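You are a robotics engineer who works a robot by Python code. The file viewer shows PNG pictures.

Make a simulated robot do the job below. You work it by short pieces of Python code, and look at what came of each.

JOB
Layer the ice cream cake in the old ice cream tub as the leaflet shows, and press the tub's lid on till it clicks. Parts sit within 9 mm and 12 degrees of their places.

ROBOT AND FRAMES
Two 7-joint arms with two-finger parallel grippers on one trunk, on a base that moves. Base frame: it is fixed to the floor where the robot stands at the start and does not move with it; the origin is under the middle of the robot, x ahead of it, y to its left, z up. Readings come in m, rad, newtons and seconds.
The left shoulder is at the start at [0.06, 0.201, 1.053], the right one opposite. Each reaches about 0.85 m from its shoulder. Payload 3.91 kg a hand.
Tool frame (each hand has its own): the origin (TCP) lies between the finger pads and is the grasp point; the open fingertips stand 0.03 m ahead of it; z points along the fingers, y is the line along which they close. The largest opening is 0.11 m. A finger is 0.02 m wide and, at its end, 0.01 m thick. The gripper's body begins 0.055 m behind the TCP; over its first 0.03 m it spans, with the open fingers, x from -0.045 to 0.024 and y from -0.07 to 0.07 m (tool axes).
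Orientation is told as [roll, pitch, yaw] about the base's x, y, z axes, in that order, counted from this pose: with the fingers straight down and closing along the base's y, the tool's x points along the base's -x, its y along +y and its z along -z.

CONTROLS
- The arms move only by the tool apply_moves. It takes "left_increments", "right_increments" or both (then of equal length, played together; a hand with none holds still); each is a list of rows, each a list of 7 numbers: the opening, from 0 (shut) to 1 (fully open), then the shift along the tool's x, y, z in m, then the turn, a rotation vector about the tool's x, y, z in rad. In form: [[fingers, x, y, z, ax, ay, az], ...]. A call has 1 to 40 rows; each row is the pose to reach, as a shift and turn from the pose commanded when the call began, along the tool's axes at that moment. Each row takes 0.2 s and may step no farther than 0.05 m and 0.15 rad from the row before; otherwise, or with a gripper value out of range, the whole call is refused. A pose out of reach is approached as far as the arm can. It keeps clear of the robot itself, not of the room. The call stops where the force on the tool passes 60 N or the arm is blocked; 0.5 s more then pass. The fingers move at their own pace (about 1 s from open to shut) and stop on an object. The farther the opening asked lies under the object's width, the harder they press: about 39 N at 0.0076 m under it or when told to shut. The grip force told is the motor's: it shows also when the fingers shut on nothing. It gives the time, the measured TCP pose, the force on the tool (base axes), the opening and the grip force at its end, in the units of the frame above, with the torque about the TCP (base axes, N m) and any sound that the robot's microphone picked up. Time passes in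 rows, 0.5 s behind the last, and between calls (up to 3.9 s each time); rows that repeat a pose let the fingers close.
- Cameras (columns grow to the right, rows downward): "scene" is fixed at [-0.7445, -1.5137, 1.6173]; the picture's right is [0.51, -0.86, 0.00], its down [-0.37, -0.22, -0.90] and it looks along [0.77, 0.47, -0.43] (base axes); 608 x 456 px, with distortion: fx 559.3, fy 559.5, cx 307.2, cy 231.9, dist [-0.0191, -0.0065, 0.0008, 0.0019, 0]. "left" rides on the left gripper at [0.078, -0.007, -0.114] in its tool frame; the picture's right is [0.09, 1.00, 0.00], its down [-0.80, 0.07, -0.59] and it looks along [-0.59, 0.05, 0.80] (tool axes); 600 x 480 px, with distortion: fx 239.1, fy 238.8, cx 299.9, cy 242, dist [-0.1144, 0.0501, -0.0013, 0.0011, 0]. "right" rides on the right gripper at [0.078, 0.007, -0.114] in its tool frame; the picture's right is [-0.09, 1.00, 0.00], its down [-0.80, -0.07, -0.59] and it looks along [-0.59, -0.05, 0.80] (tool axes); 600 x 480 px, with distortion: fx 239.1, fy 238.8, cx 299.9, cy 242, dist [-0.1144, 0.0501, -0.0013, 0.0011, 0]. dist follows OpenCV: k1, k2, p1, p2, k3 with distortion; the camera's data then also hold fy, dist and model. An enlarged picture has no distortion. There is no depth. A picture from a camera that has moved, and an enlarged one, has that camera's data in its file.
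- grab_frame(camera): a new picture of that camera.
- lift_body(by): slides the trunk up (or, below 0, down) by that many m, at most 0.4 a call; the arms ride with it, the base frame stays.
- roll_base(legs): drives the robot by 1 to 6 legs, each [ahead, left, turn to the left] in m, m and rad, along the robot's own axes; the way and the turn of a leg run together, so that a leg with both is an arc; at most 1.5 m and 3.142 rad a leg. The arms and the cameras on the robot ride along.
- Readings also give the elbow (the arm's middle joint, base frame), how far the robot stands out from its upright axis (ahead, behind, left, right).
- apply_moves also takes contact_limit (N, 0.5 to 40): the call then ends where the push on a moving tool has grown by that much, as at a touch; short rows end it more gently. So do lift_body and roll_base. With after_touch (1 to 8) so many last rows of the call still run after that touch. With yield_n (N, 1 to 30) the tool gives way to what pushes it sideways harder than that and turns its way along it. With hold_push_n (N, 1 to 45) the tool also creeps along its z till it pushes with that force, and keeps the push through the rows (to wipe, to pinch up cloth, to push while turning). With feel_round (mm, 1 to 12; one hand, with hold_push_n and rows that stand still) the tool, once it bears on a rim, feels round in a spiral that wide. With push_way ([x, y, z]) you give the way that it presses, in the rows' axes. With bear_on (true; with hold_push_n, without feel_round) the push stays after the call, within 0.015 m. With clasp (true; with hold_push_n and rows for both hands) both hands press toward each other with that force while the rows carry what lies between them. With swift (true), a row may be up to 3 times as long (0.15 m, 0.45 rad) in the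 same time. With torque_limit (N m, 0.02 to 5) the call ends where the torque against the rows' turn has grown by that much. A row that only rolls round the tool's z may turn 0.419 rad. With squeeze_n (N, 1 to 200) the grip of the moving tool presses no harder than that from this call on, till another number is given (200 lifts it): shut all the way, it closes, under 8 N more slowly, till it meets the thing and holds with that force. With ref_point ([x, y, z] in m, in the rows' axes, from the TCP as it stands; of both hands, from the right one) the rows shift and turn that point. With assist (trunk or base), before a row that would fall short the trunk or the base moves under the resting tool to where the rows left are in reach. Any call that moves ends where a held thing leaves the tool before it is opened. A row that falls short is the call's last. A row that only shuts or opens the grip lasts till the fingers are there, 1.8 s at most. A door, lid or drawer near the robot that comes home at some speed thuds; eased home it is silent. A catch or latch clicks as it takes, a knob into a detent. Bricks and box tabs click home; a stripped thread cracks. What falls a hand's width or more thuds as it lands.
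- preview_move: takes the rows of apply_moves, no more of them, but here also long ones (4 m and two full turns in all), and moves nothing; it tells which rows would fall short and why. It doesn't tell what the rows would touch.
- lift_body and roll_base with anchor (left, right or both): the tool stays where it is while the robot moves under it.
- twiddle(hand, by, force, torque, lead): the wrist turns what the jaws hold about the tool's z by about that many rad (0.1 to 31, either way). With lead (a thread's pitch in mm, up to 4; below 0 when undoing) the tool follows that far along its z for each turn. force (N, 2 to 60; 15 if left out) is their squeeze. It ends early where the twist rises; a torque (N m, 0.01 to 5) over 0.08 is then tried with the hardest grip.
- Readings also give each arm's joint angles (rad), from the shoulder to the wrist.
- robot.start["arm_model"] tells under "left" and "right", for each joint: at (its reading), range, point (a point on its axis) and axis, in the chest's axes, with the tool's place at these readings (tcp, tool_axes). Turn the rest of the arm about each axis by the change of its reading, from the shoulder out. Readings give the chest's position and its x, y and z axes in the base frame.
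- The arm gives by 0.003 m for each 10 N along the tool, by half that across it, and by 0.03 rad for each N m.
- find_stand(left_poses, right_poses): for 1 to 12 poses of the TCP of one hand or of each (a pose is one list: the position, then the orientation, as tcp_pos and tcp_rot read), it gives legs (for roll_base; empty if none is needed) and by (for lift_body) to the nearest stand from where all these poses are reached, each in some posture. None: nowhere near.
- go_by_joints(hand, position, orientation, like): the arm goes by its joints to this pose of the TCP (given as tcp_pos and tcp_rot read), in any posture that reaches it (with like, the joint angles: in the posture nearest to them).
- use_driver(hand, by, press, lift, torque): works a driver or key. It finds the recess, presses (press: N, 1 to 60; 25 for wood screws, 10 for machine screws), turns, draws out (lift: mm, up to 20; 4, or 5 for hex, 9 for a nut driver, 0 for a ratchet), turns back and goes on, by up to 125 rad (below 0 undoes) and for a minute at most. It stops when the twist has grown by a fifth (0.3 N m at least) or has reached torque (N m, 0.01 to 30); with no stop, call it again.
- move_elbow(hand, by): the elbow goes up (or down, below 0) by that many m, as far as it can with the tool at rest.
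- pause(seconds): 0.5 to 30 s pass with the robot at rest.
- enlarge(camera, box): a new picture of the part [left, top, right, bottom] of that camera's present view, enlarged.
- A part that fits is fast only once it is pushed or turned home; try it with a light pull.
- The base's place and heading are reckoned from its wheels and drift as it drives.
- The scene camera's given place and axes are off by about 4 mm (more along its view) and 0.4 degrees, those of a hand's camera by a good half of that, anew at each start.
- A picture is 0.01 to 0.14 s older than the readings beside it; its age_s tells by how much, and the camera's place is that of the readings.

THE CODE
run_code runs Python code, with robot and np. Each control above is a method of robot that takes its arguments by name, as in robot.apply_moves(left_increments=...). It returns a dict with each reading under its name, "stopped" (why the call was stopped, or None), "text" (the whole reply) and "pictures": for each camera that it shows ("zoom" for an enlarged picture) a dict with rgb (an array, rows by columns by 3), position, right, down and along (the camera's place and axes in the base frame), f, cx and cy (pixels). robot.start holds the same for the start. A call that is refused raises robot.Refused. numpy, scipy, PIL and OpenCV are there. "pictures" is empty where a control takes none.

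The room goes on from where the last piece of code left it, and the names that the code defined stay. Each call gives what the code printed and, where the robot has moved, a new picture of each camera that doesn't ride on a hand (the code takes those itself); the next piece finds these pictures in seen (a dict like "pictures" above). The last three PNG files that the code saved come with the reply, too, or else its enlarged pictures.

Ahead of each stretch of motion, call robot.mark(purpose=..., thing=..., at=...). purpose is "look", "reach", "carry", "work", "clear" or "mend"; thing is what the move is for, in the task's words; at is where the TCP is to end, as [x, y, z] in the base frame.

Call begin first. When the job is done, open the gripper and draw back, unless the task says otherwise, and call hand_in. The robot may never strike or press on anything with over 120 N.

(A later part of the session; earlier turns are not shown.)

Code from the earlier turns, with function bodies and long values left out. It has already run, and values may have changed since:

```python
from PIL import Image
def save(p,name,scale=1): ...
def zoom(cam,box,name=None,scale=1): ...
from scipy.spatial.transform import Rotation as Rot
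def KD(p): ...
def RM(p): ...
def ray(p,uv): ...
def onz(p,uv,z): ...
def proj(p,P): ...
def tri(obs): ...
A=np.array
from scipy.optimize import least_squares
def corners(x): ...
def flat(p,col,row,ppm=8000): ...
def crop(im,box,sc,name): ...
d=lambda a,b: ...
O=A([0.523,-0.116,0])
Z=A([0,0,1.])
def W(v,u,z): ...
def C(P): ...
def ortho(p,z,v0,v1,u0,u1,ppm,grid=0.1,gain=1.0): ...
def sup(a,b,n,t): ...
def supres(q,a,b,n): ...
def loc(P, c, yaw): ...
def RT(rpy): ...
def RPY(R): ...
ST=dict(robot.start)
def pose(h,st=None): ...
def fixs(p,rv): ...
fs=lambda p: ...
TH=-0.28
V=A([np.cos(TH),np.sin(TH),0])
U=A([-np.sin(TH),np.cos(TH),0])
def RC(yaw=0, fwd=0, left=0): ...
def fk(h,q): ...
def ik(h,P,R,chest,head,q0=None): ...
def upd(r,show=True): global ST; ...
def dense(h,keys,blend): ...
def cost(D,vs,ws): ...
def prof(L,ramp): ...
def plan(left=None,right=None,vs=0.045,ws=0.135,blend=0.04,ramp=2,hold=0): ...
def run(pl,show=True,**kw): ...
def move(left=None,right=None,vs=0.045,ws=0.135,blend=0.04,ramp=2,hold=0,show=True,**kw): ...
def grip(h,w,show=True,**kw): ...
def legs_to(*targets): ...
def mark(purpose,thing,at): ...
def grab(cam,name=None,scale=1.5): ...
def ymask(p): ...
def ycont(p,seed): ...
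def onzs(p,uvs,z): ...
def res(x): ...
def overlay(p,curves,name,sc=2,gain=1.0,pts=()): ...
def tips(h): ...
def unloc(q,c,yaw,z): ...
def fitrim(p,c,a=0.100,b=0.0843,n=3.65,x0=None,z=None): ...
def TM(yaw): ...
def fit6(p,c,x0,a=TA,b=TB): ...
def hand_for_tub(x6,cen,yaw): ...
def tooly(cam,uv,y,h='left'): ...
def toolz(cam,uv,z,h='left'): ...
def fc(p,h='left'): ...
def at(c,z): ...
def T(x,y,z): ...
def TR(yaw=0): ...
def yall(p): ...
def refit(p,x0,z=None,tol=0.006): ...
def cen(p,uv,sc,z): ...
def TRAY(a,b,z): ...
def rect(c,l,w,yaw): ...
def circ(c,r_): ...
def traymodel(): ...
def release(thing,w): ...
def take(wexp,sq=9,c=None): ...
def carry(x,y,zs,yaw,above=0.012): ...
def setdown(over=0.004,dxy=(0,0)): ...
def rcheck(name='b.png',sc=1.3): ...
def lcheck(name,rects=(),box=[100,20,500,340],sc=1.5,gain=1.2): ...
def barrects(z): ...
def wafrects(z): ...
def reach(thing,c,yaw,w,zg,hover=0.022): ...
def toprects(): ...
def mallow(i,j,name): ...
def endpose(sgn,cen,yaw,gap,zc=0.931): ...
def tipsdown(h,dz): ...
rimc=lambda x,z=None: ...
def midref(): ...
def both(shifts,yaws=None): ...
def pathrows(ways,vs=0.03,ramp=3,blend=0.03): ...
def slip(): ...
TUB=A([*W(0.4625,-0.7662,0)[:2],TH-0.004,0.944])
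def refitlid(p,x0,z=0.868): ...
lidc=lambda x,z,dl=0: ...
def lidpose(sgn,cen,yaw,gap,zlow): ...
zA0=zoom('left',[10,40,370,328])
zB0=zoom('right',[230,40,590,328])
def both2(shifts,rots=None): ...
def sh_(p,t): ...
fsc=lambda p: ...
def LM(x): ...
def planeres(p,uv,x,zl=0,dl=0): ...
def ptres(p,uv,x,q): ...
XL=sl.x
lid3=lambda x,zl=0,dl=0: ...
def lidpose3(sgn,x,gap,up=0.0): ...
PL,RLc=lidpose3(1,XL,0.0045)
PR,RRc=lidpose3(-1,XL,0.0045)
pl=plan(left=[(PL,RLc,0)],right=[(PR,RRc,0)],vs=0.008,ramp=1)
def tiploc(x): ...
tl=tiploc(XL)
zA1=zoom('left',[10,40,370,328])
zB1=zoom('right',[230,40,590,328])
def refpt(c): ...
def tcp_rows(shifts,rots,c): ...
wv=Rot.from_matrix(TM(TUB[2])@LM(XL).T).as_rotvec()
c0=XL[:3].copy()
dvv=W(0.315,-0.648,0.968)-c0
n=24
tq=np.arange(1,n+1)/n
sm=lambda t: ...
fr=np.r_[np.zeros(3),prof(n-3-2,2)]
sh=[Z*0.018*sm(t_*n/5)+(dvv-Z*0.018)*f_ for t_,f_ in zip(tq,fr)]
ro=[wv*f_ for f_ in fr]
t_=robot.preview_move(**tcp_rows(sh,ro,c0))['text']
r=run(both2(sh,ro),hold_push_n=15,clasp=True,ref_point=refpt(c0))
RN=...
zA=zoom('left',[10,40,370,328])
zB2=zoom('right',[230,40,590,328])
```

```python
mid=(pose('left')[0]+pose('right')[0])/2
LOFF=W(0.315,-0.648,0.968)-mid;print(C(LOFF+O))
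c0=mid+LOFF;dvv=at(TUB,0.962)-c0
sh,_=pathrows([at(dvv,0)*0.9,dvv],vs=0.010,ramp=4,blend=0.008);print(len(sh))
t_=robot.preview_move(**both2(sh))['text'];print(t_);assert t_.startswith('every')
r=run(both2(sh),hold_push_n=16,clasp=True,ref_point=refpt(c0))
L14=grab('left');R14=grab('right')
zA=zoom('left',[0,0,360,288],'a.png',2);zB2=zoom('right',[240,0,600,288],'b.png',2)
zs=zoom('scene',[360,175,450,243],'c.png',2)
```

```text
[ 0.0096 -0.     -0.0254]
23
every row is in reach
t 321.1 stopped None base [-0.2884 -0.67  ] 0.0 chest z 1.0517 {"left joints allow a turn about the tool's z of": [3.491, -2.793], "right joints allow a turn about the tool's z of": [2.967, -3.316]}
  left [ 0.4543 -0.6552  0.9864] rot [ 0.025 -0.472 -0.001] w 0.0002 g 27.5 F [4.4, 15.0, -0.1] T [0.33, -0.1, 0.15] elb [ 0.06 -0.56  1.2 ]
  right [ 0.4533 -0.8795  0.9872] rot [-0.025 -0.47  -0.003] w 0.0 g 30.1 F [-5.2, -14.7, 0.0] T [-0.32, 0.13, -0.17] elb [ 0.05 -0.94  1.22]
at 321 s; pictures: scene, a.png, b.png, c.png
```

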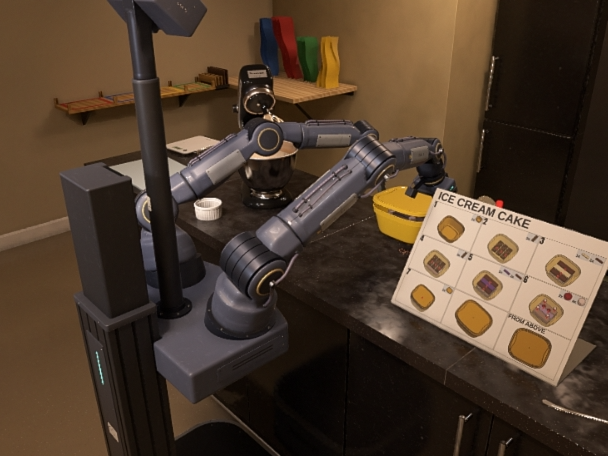

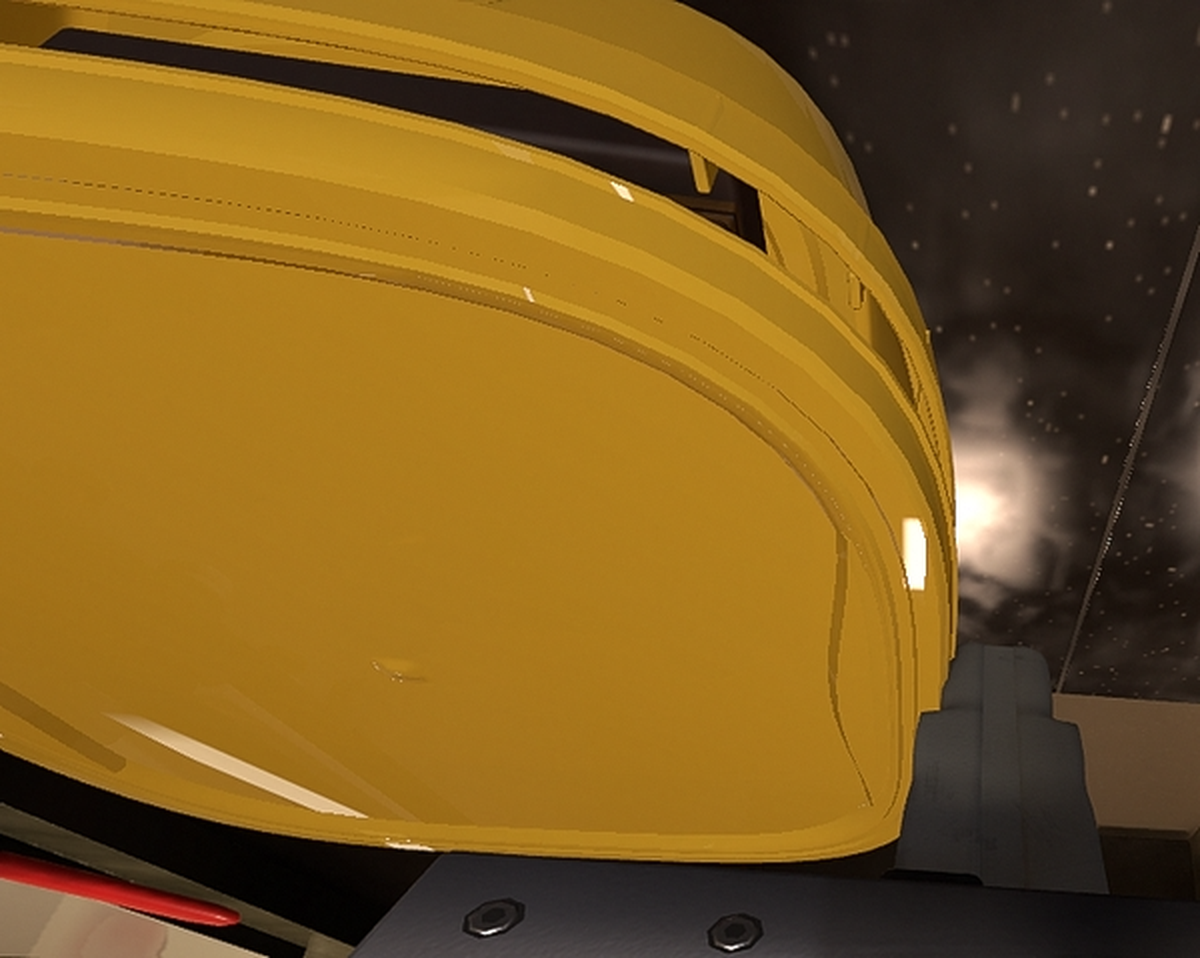

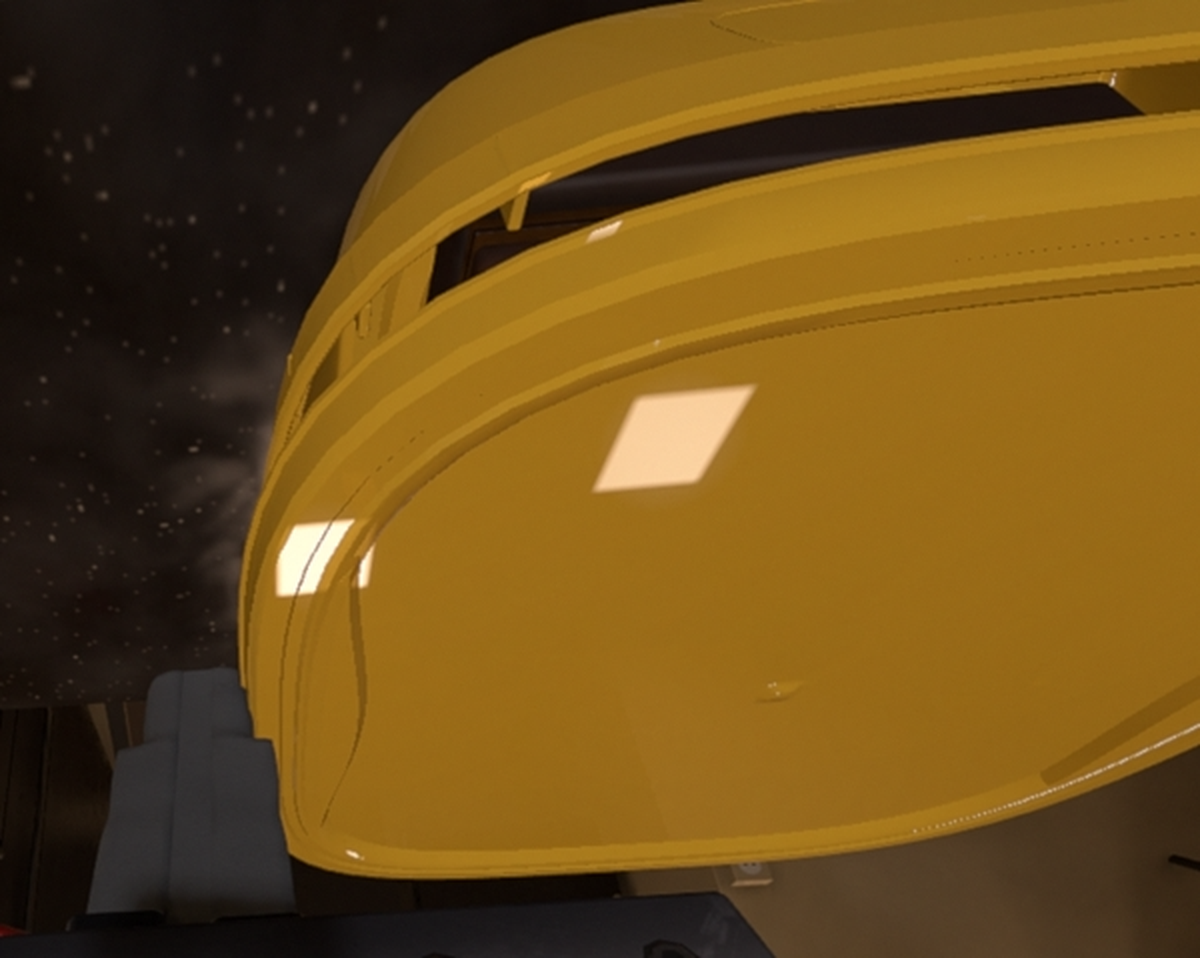

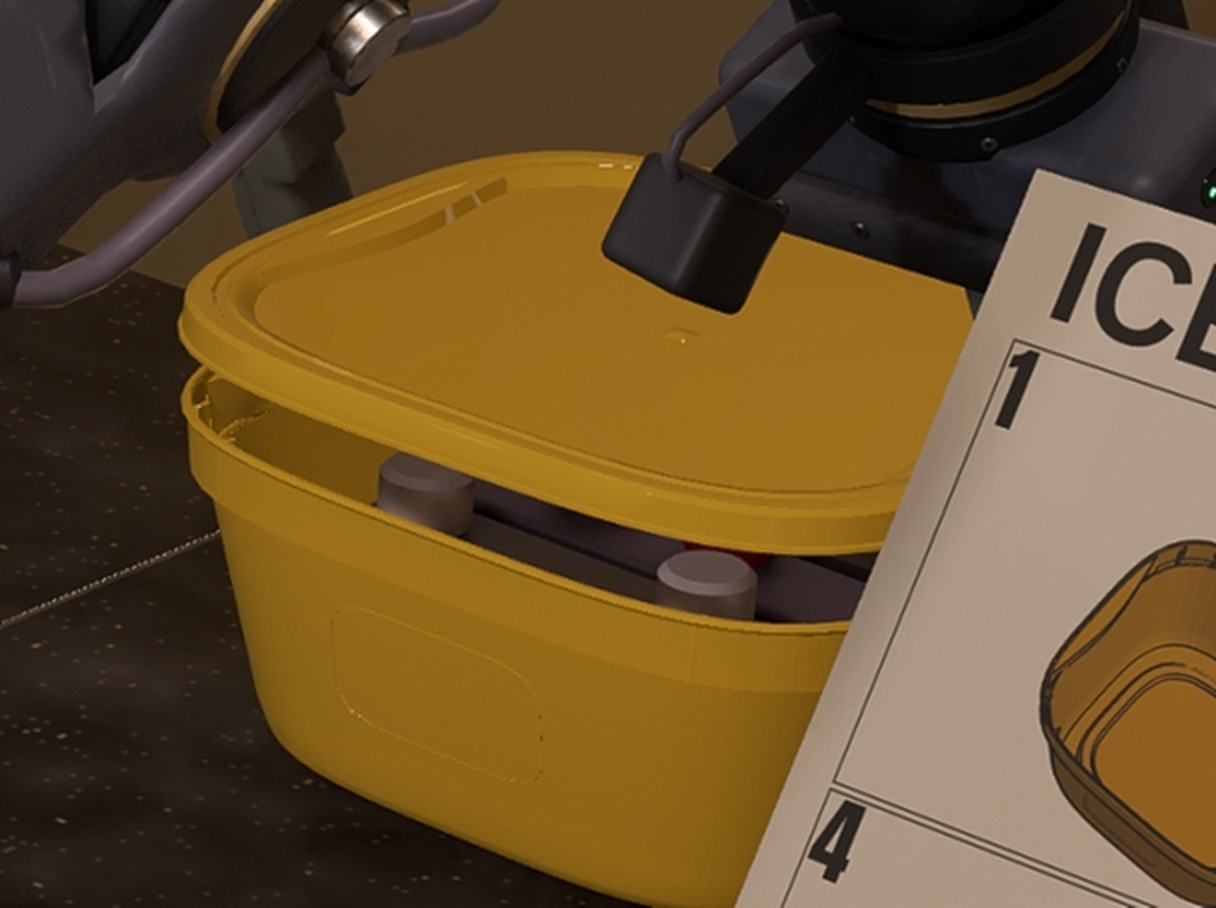

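```python
lA=A([(0,43),(200,68),(400,108),(560,155),(700,215),(765,253),(870,345),(920,420),(950,500),(957,600)])/2
lB=A([(1140,115),(950,138),(750,178),(600,226),(500,265),(430,302),(305,415),(262,490),(241,570),(238,640)])/2
lS=A([(178,328),(205,366),(300,414),(450,470),(600,520),(700,543),(800,556),(875,552)])/2
tS=A([(181,400),(205,440),(300,492),(450,552),(600,602),(700,626),(800,636),(840,634)])/2
tA=A([(70,28),(300,56),(520,89),(600,115),(690,149),(760,189),(868,288),(905,360)])/2
tB=A([(1100,84),(850,108),(720,130),(600,165),(500,208),(440,243),(338,343),(310,390)])/2
cA,cB,cS=fc(zA),fc(zB2,'right'),fsc(zs)
dots=[(cA,A([400,668])/2),(cB,A([780,690])/2),(cS,A([682,335])/2)]
s1=least_squares(lambda x:np.concatenate([planeres(cA,lA,x),planeres(cB,lB,x),0.5*planeres(cS,lS,x)]+[ptres(p,u,x,[0,0,0.007]) for p,u in dots]),[*at(TUB,0.962),TUB[2],0,0])
print('lid',C(s1.x[:3]),s1.x[3]-TH,s1.x[4:],s1.fun.round(1))
def tres(y):
    x=np.r_[y[:4],0,0];return np.concatenate([planeres(cA,tA,x,0,y[4]),planeres(cB,tB,x,0,y[4]),0.5*planeres(cS,tS,x,-0.002,-0.003),[(y[4]+0.0055)*2000,(y[2]-0.944)*700]])
s2=least_squares(tres,[*at(TUB,0.944),TUB[2],-0.005]);print('tub',C(s2.x[:3]),s2.x[3]-TH,s2.x[4:],s2.fun.round(1))
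XT=np.r_[s2.x[:4],0,0]
overlay(cA,[lid3(s1.x),lid3(XT,0,s2.x[4])],'a.png',1.5);overlay(cB,[lid3(s1.x),lid3(XT,0,s2.x[4])],'b.png',1.5);overlay(cS,[lid3(s1.x),lid3(XT,-0.002,-0.003),lid3(s1.x,0.010,-0.003)],'c.png',1.5);
```

```text
lid [ 0.4622 -0.7676  0.9609] -0.027024627912981658 [-0.0132 -0.0197] [-0.9 -0.4 -0.3 -0.2 -0.1  0.  -0.  -0.1  0.2  0.3  0.7  0.6  0.1 -0.5 -0.2  0.1  0.2  0.4  0.6  0.7 -0.3  0.3  0.6  0.3 -0.2 -0.7  0.2  0.4 -0.
 -0.4  0.5  0.2 -2.  -1.1 -0.1  0.6  0.4]
tub [ 0.4616 -0.7657  0.9442] -0.02531742950802618 [-0.0051] [-2.3 -1.6  0.   0.1  0.7  0.9  0.7 -0.3  0.   0.3  0.5  0.4  0.4  0.5  0.3  0.3 -0.3  0.2  0.5  0.3 -0.8 -1.  -0.1  0.2  0.8  0.2]
at 321 s; pictures: a.png, b.png, c.png
```

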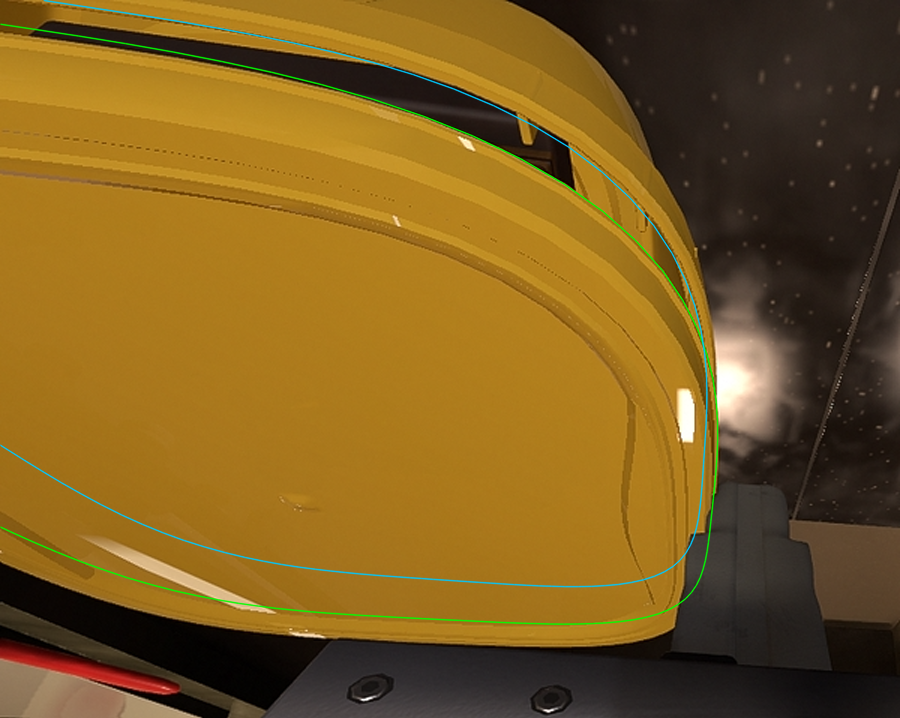

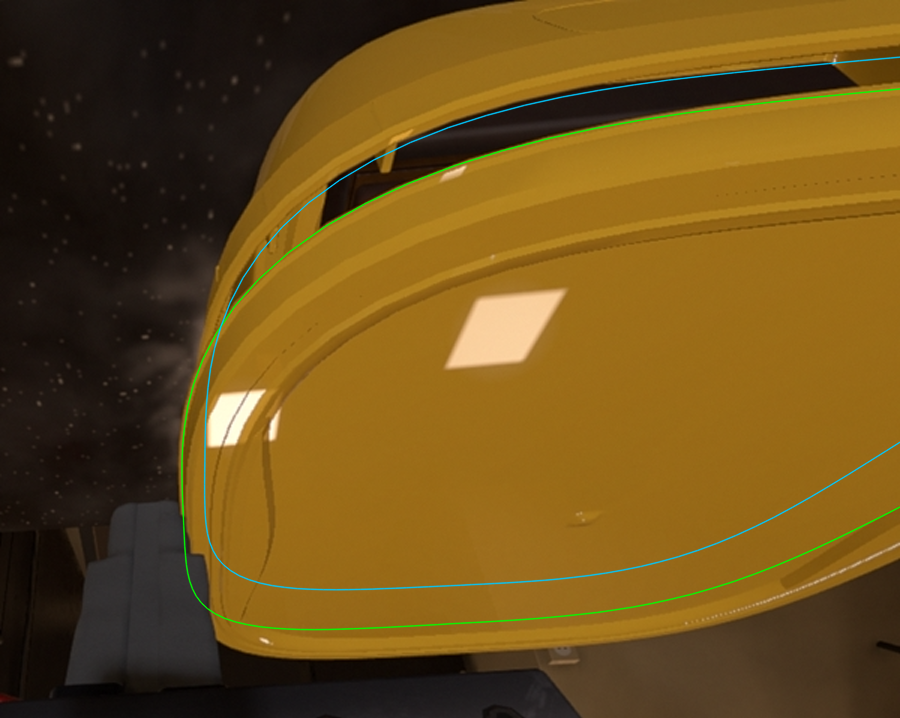

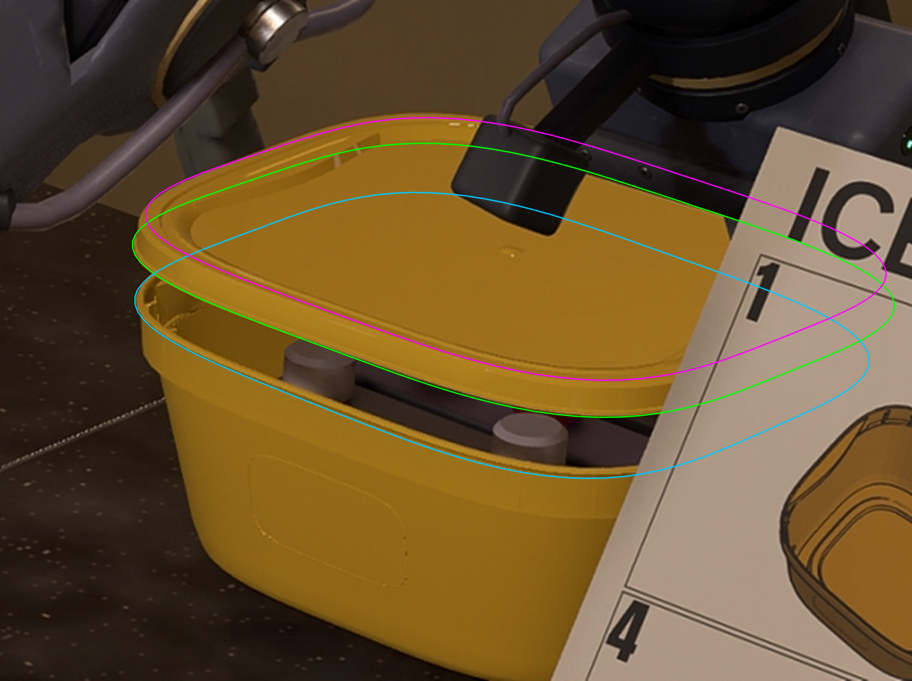

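```python
c0=(pose('left')[0]+pose('right')[0])/2+LOFF
sh,pr=pathrows([U*0.0016-Z*0.007,U*0.0016-Z*0.0165],vs=0.004,ramp=1,blend=0.002)
wv=V*0.007
r=run(both2(list(sh)+[sh[-1]],[wv*min(1,2*t_) for t_ in pr]+[wv]),hold_push_n=14,clasp=True,ref_point=refpt(c0));RN=Rot.from_rotvec(wv).as_matrix()@RN
def look3():
    global zA,zB2,zs
    zA=zoom('left',[0,0,360,288],'a.png',1.5);zB2=zoom('right',[240,0,600,288],'b.png',1.5);zs=zoom('scene',[360,175,450,243],'c.png',2)
look3()
```

```text
t 322.8 stopped None base [-0.2884 -0.67  ] 0.0 chest z 1.0517 {"left joints allow a turn about the tool's z of": [3.491, -2.793], "right joints allow a turn about the tool's z of": [2.967, -3.316]}
  left [ 0.4543 -0.6521  0.9715] rot [ 0.031 -0.47  -0.005] w 0.0002 g 27.8 F [3.6, 12.9, 0.2] T [0.26, -0.1, 0.11] elb [ 0.06 -0.55  1.19]
  right [ 0.4533 -0.8775  0.9694] rot [-0.015 -0.47  -0.01 ] w 0.0 g 30.2 F [-4.3, -12.9, -0.6] T [-0.32, 0.08, -0.15] elb [ 0.06 -0.94  1.22]
at 323 s; pictures: scene, a.png, b.png, c.png
```

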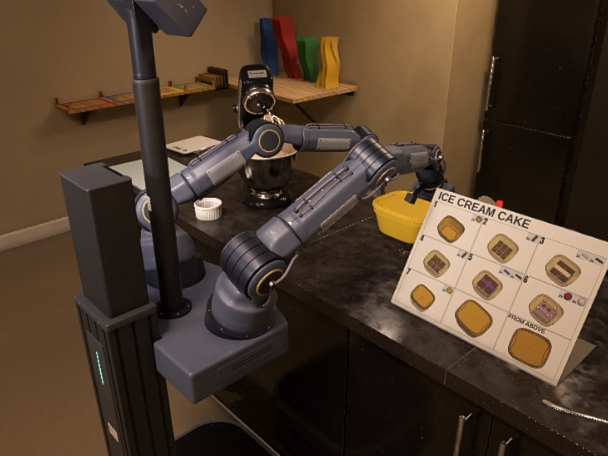

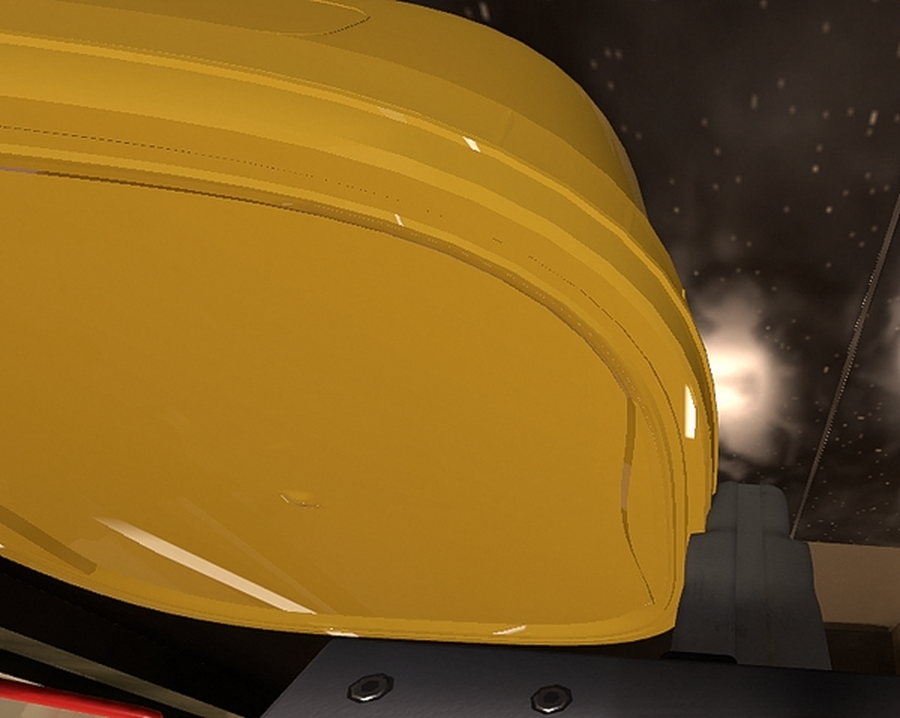

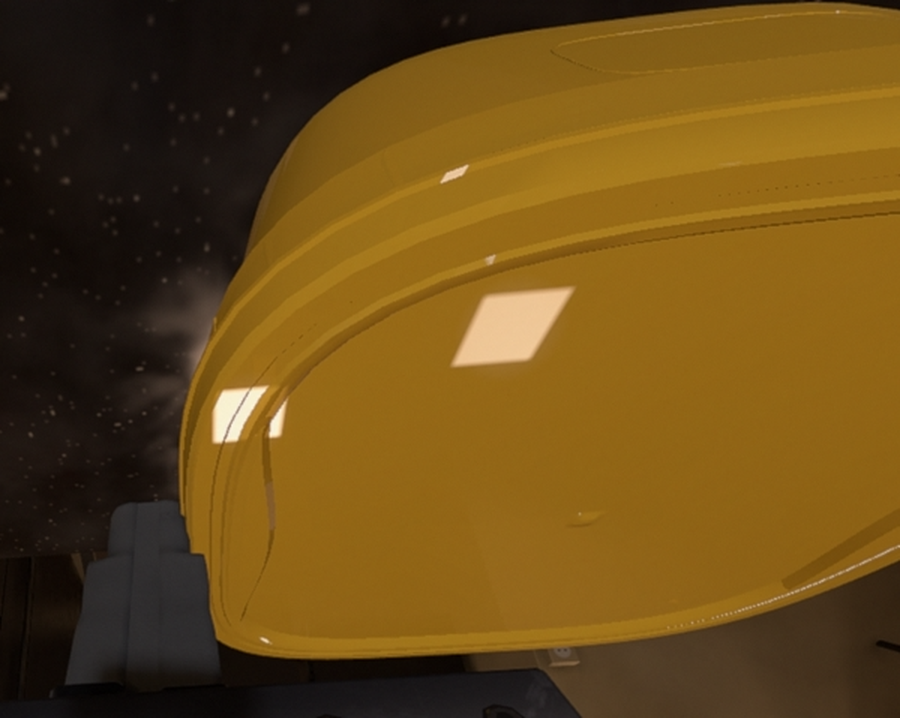

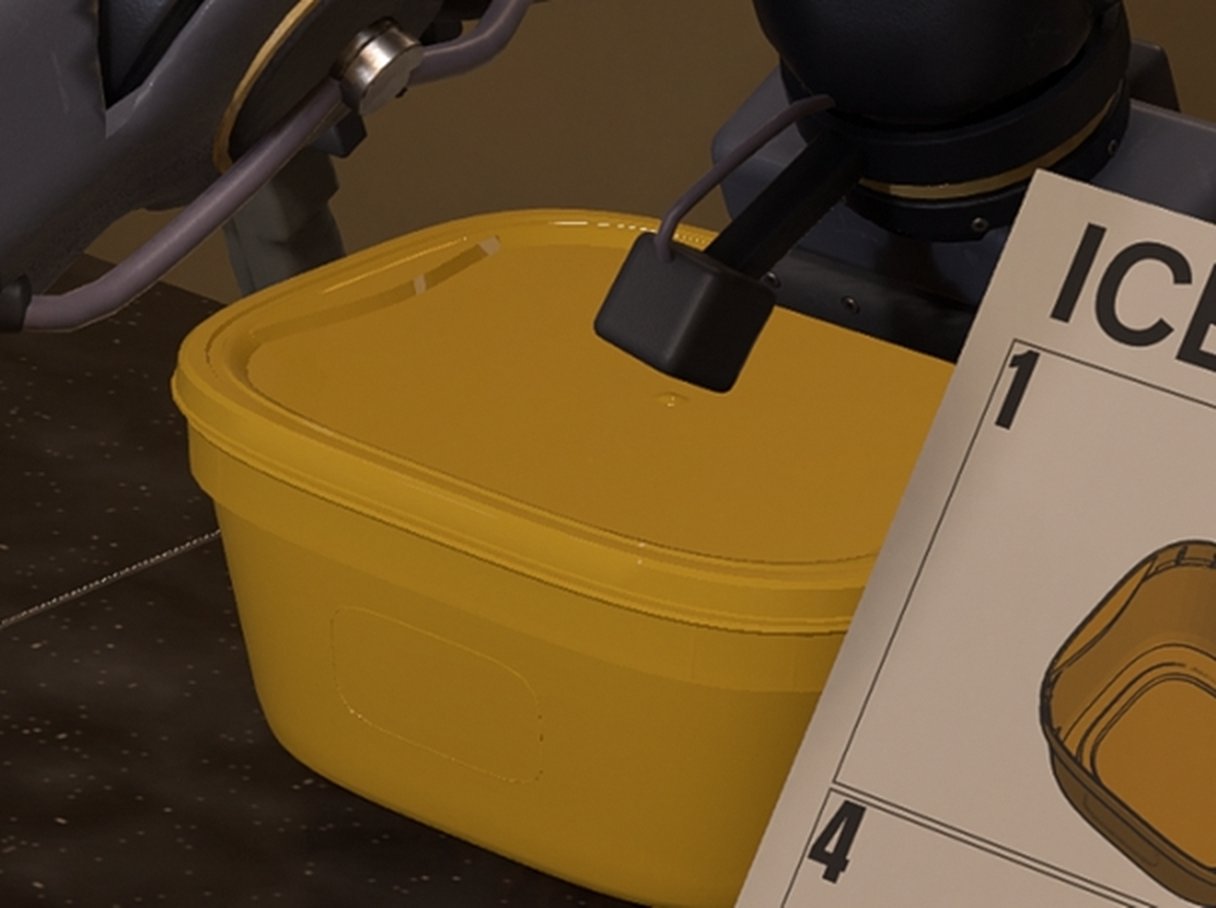

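```python
c0=(pose('left')[0]+pose('right')[0])/2+LOFF
sh=[-Z*0.0015*i for i in (1,2,3,4,4,4)]
r=run(both2(sh),hold_push_n=13,clasp=True,ref_point=refpt(c0))
look3()
```

```text
t 324.2 stopped None base [-0.2885 -0.67  ] 0.0 chest z 1.0517 {'left_mean force': [3.61, 12.15, 0.02], 'right_mean force': [-4.16, -12.16, 0.27], "left joints allow a turn about the tool's z of": [3.491, -2.793], "right joints allow a turn about the tool's z of": [2.967, -3.316]}
  left [ 0.4532 -0.6526  0.9649] rot [ 0.029 -0.47  -0.005] w 0.0002 g 27.9 F [3.2, 12.9, 0.5] T [0.26, -0.1, 0.05] elb [ 0.07 -0.56  1.2 ]
  right [ 0.4531 -0.8779  0.9652] rot [-0.011 -0.466 -0.01 ] w 0.0 g 30.2 F [-4.7, -13.4, 0.6] T [-0.22, 0.06, -0.08] elb [ 0.06 -0.94  1.22]
at 324 s; pictures: scene, a.png, b.png, c.png
```

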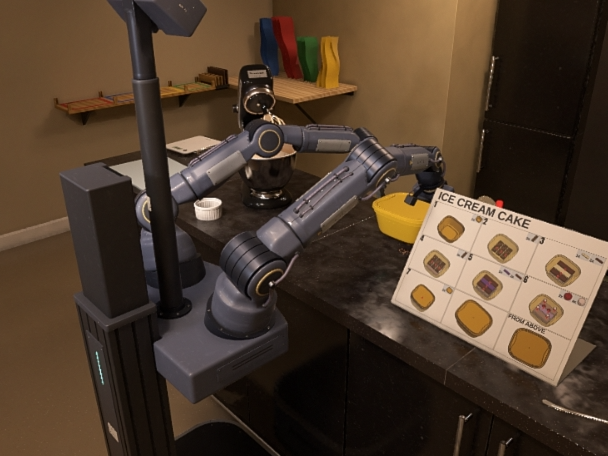

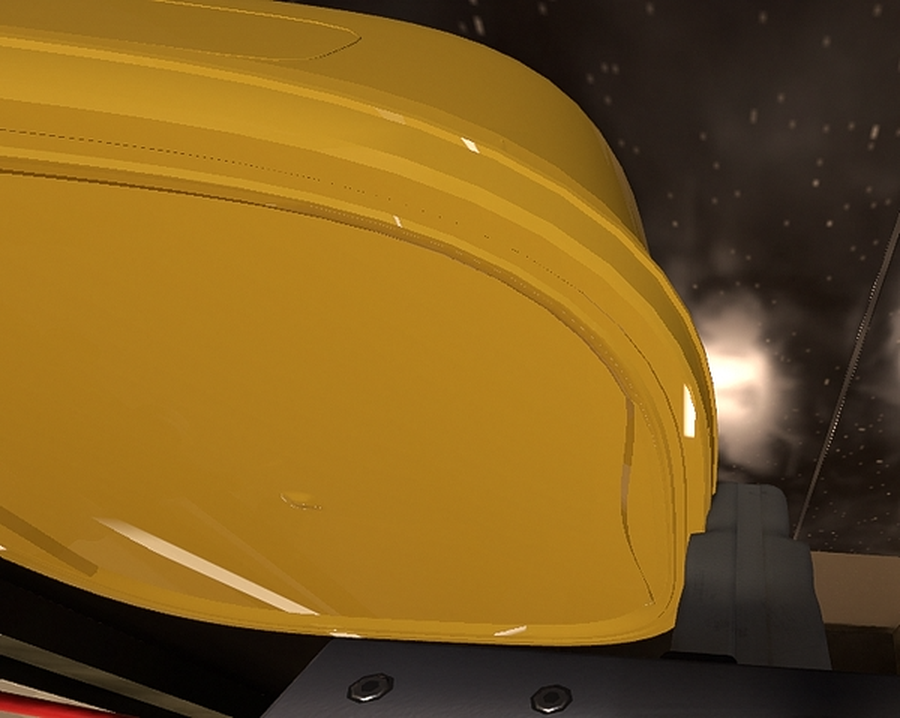

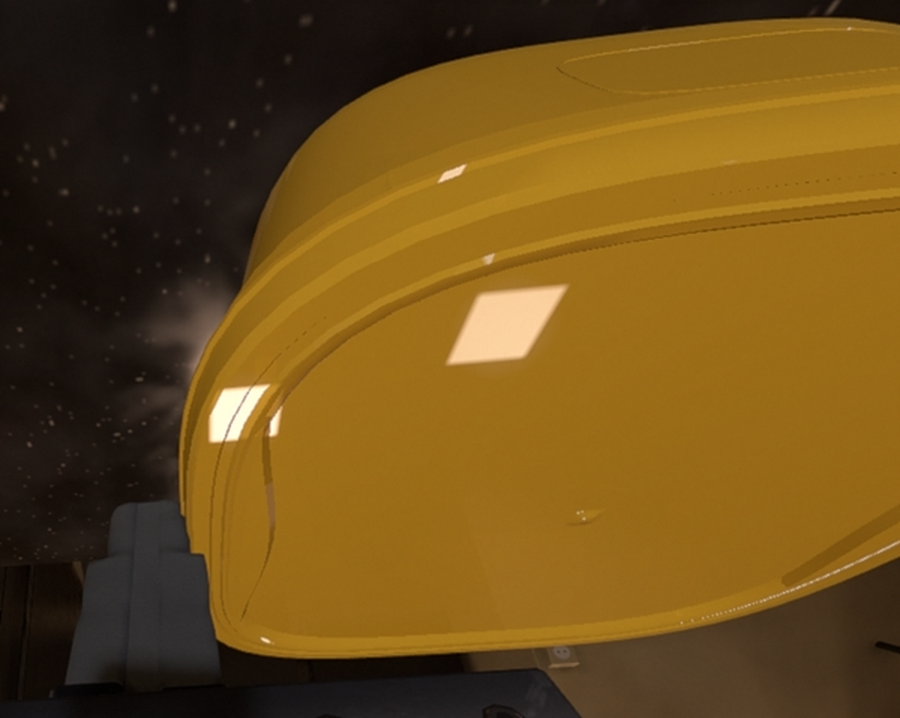

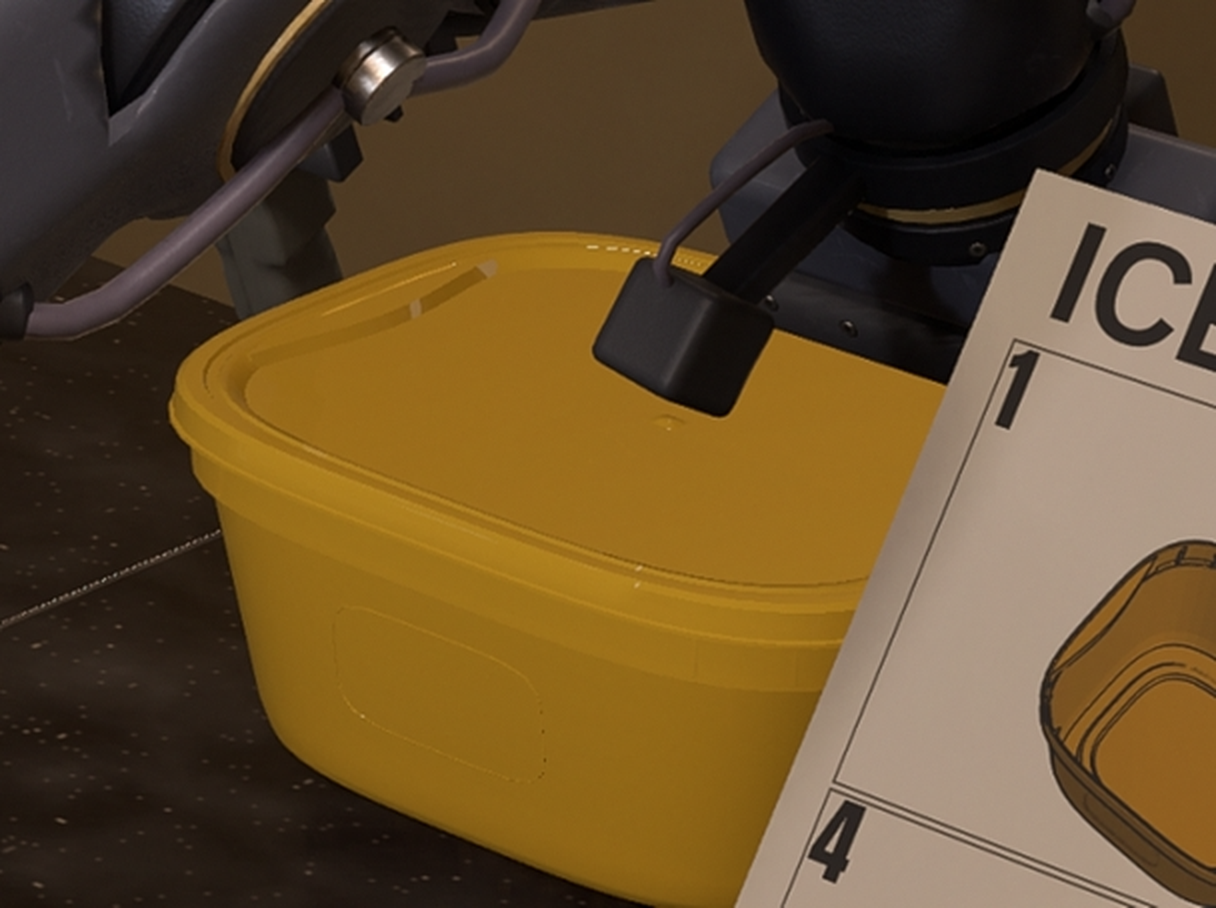

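```python
c0=(pose('left')[0]+pose('right')[0])/2+LOFF
mark('work',"tub's lid",pose('left')[0]-Z*0.004)
sh=[-Z*0.0015*i for i in (1,2,3,4,4,4)]
r=run(both2(sh),hold_push_n=16,clasp=True,ref_point=refpt(c0));print(r['text'][-300:])
zs0=zs;look3()
```

```text
t 325.6 stopped None base [-0.2884 -0.67  ] 0.0 chest z 1.0522 {'left_mean force': [4.43, 15.96, 8.33], 'right_mean force': [-4.99, -16.0, 7.55], "left joints allow a turn about the tool's z of": [3.491, -2.793], "right joints allow a turn about the tool's z of": [3.142, -3.316]}
  left [ 0.4531 -0.6527  0.9644] rot [ 0.03  -0.48  -0.003] w 0.0002 g 27.6 F [2.3, 15.1, 9.3] T [0.24, -0.07, 0.13] elb [ 0.06 -0.56  1.2 ]
  right [ 0.4534 -0.8783  0.9636] rot [-0.016 -0.475 -0.012] w 0.0 g 30.5 F [-4.5, -15.6, 8.3] T [-0.27, 0.07, -0.15] elb [ 0.06 -0.94  1.22]
urn about the tool's z of: [3.142, -3.316]
trunk travel left (down, up): [-0.496, 0.094]
robot x, y, heading: [0.0607, -0.6802, -0.28]
stands out: [0.764, 0.287, 0.293, 0.335]
chest position: [0.0617, -0.6822, 1.0522]
chest axes: [[0.96, -0.28, -0.0016], [0.28, 0.96, 0.0004], [0.0015, -0.0009, 1.0]]
at 326 s; pictures: scene, a.png, b.png, c.png
```

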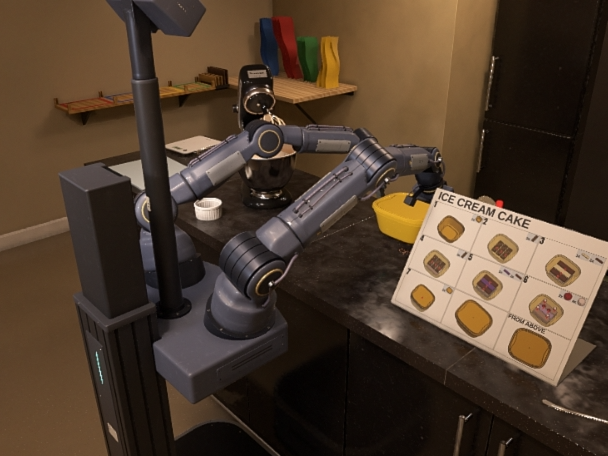

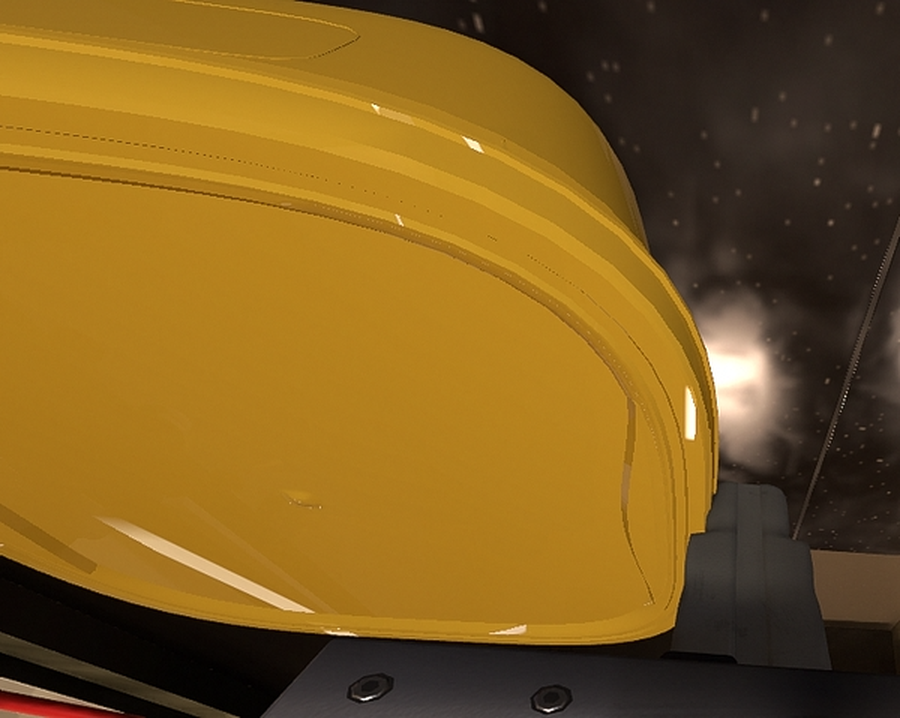

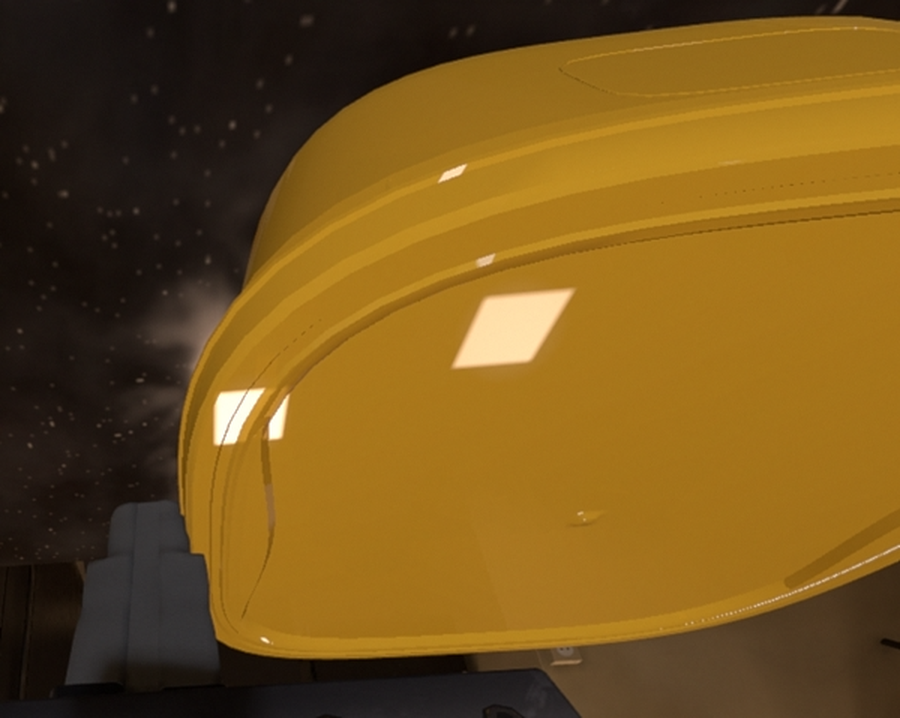

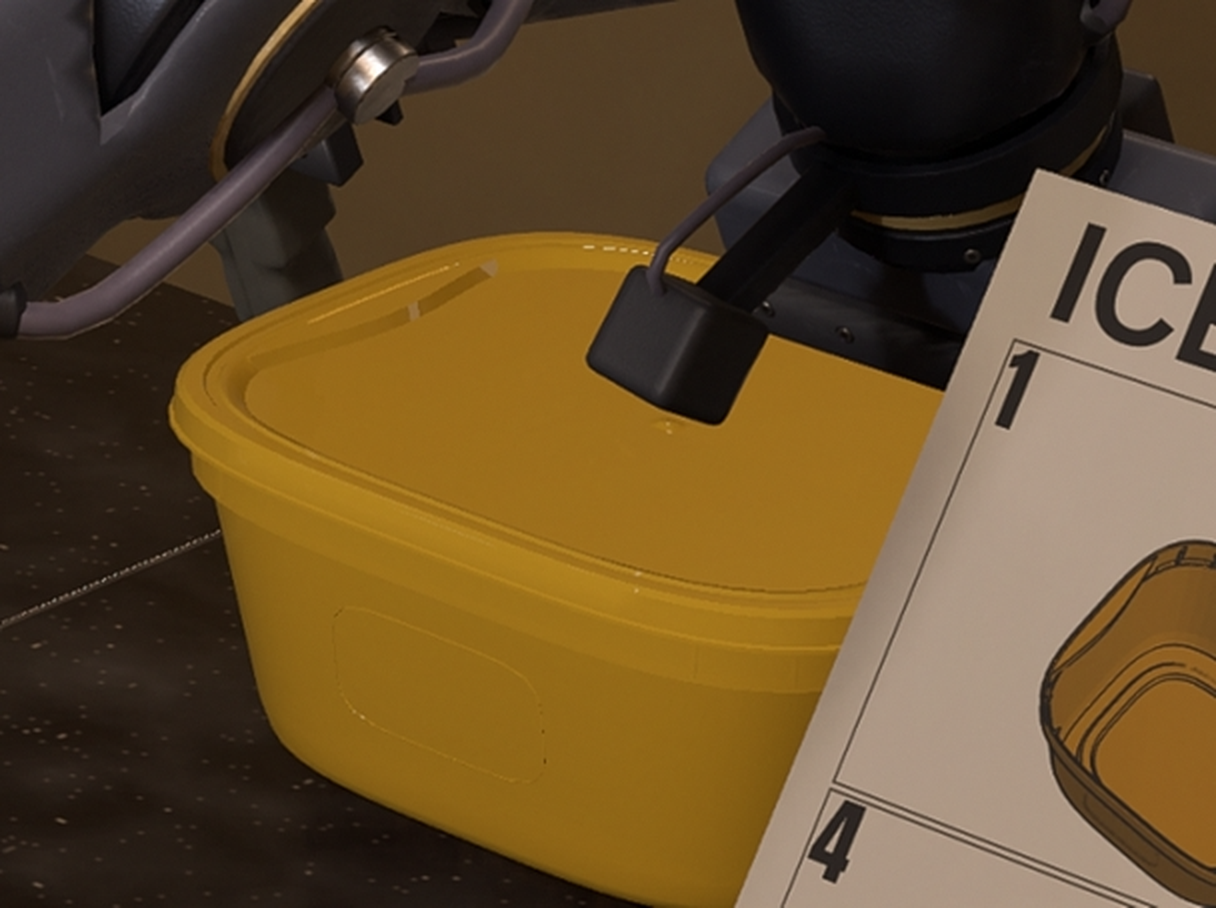

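```python
c0=(pose('left')[0]+pose('right')[0])/2+LOFF
sh=[-Z*0.0012*i for i in (0,0,1,2,3,4,5,6,6,6)]
r=run(both2(sh),hold_push_n=26,clasp=True,ref_point=refpt(c0));print(r['text'][-200:])
zs1=zs;look3()
```

```text
t 327.8 stopped None base [-0.2885 -0.67  ] 0.0 chest z 1.0521 {'left_mean force': [4.72, 25.9, 18.56], 'right_mean force': [-9.52, -23.73, 17.48], "left joints allow a turn about the tool's z of": [3.491, -2.793], "right joints allow a turn about the tool's z of": [3.142, -3.491], 'heard': 'snap'}
  left [ 0.4545 -0.6548  0.9638] rot [ 0.038 -0.484 -0.002] w 0.0002 g 27.8 F [4.1, 26.7, 18.8] T [0.43, -0.1, 0.16] elb [ 0.07 -0.56  1.19]
  right [ 0.4519 -0.8781  0.9624] rot [-0.026 -0.477 -0.012] w 0.0 g 29.5 F [-10.1, -23.2, 16.4] T [-0.37, 0.17, -0.22] elb [ 0.06 -0.93  1.22]
: [0.0606, -0.6802, -0.28]
stands out: [0.765, 0.287, 0.294, 0.332]
chest position: [0.0608, -0.6812, 1.0521]
chest axes: [[0.96, -0.28, 0.0003], [0.28, 0.96, 0.0001], [-0.0004, 0.0, 1.0]]
heard: snap
at 328 s; pictures: scene, a.png, b.png, c.png
```

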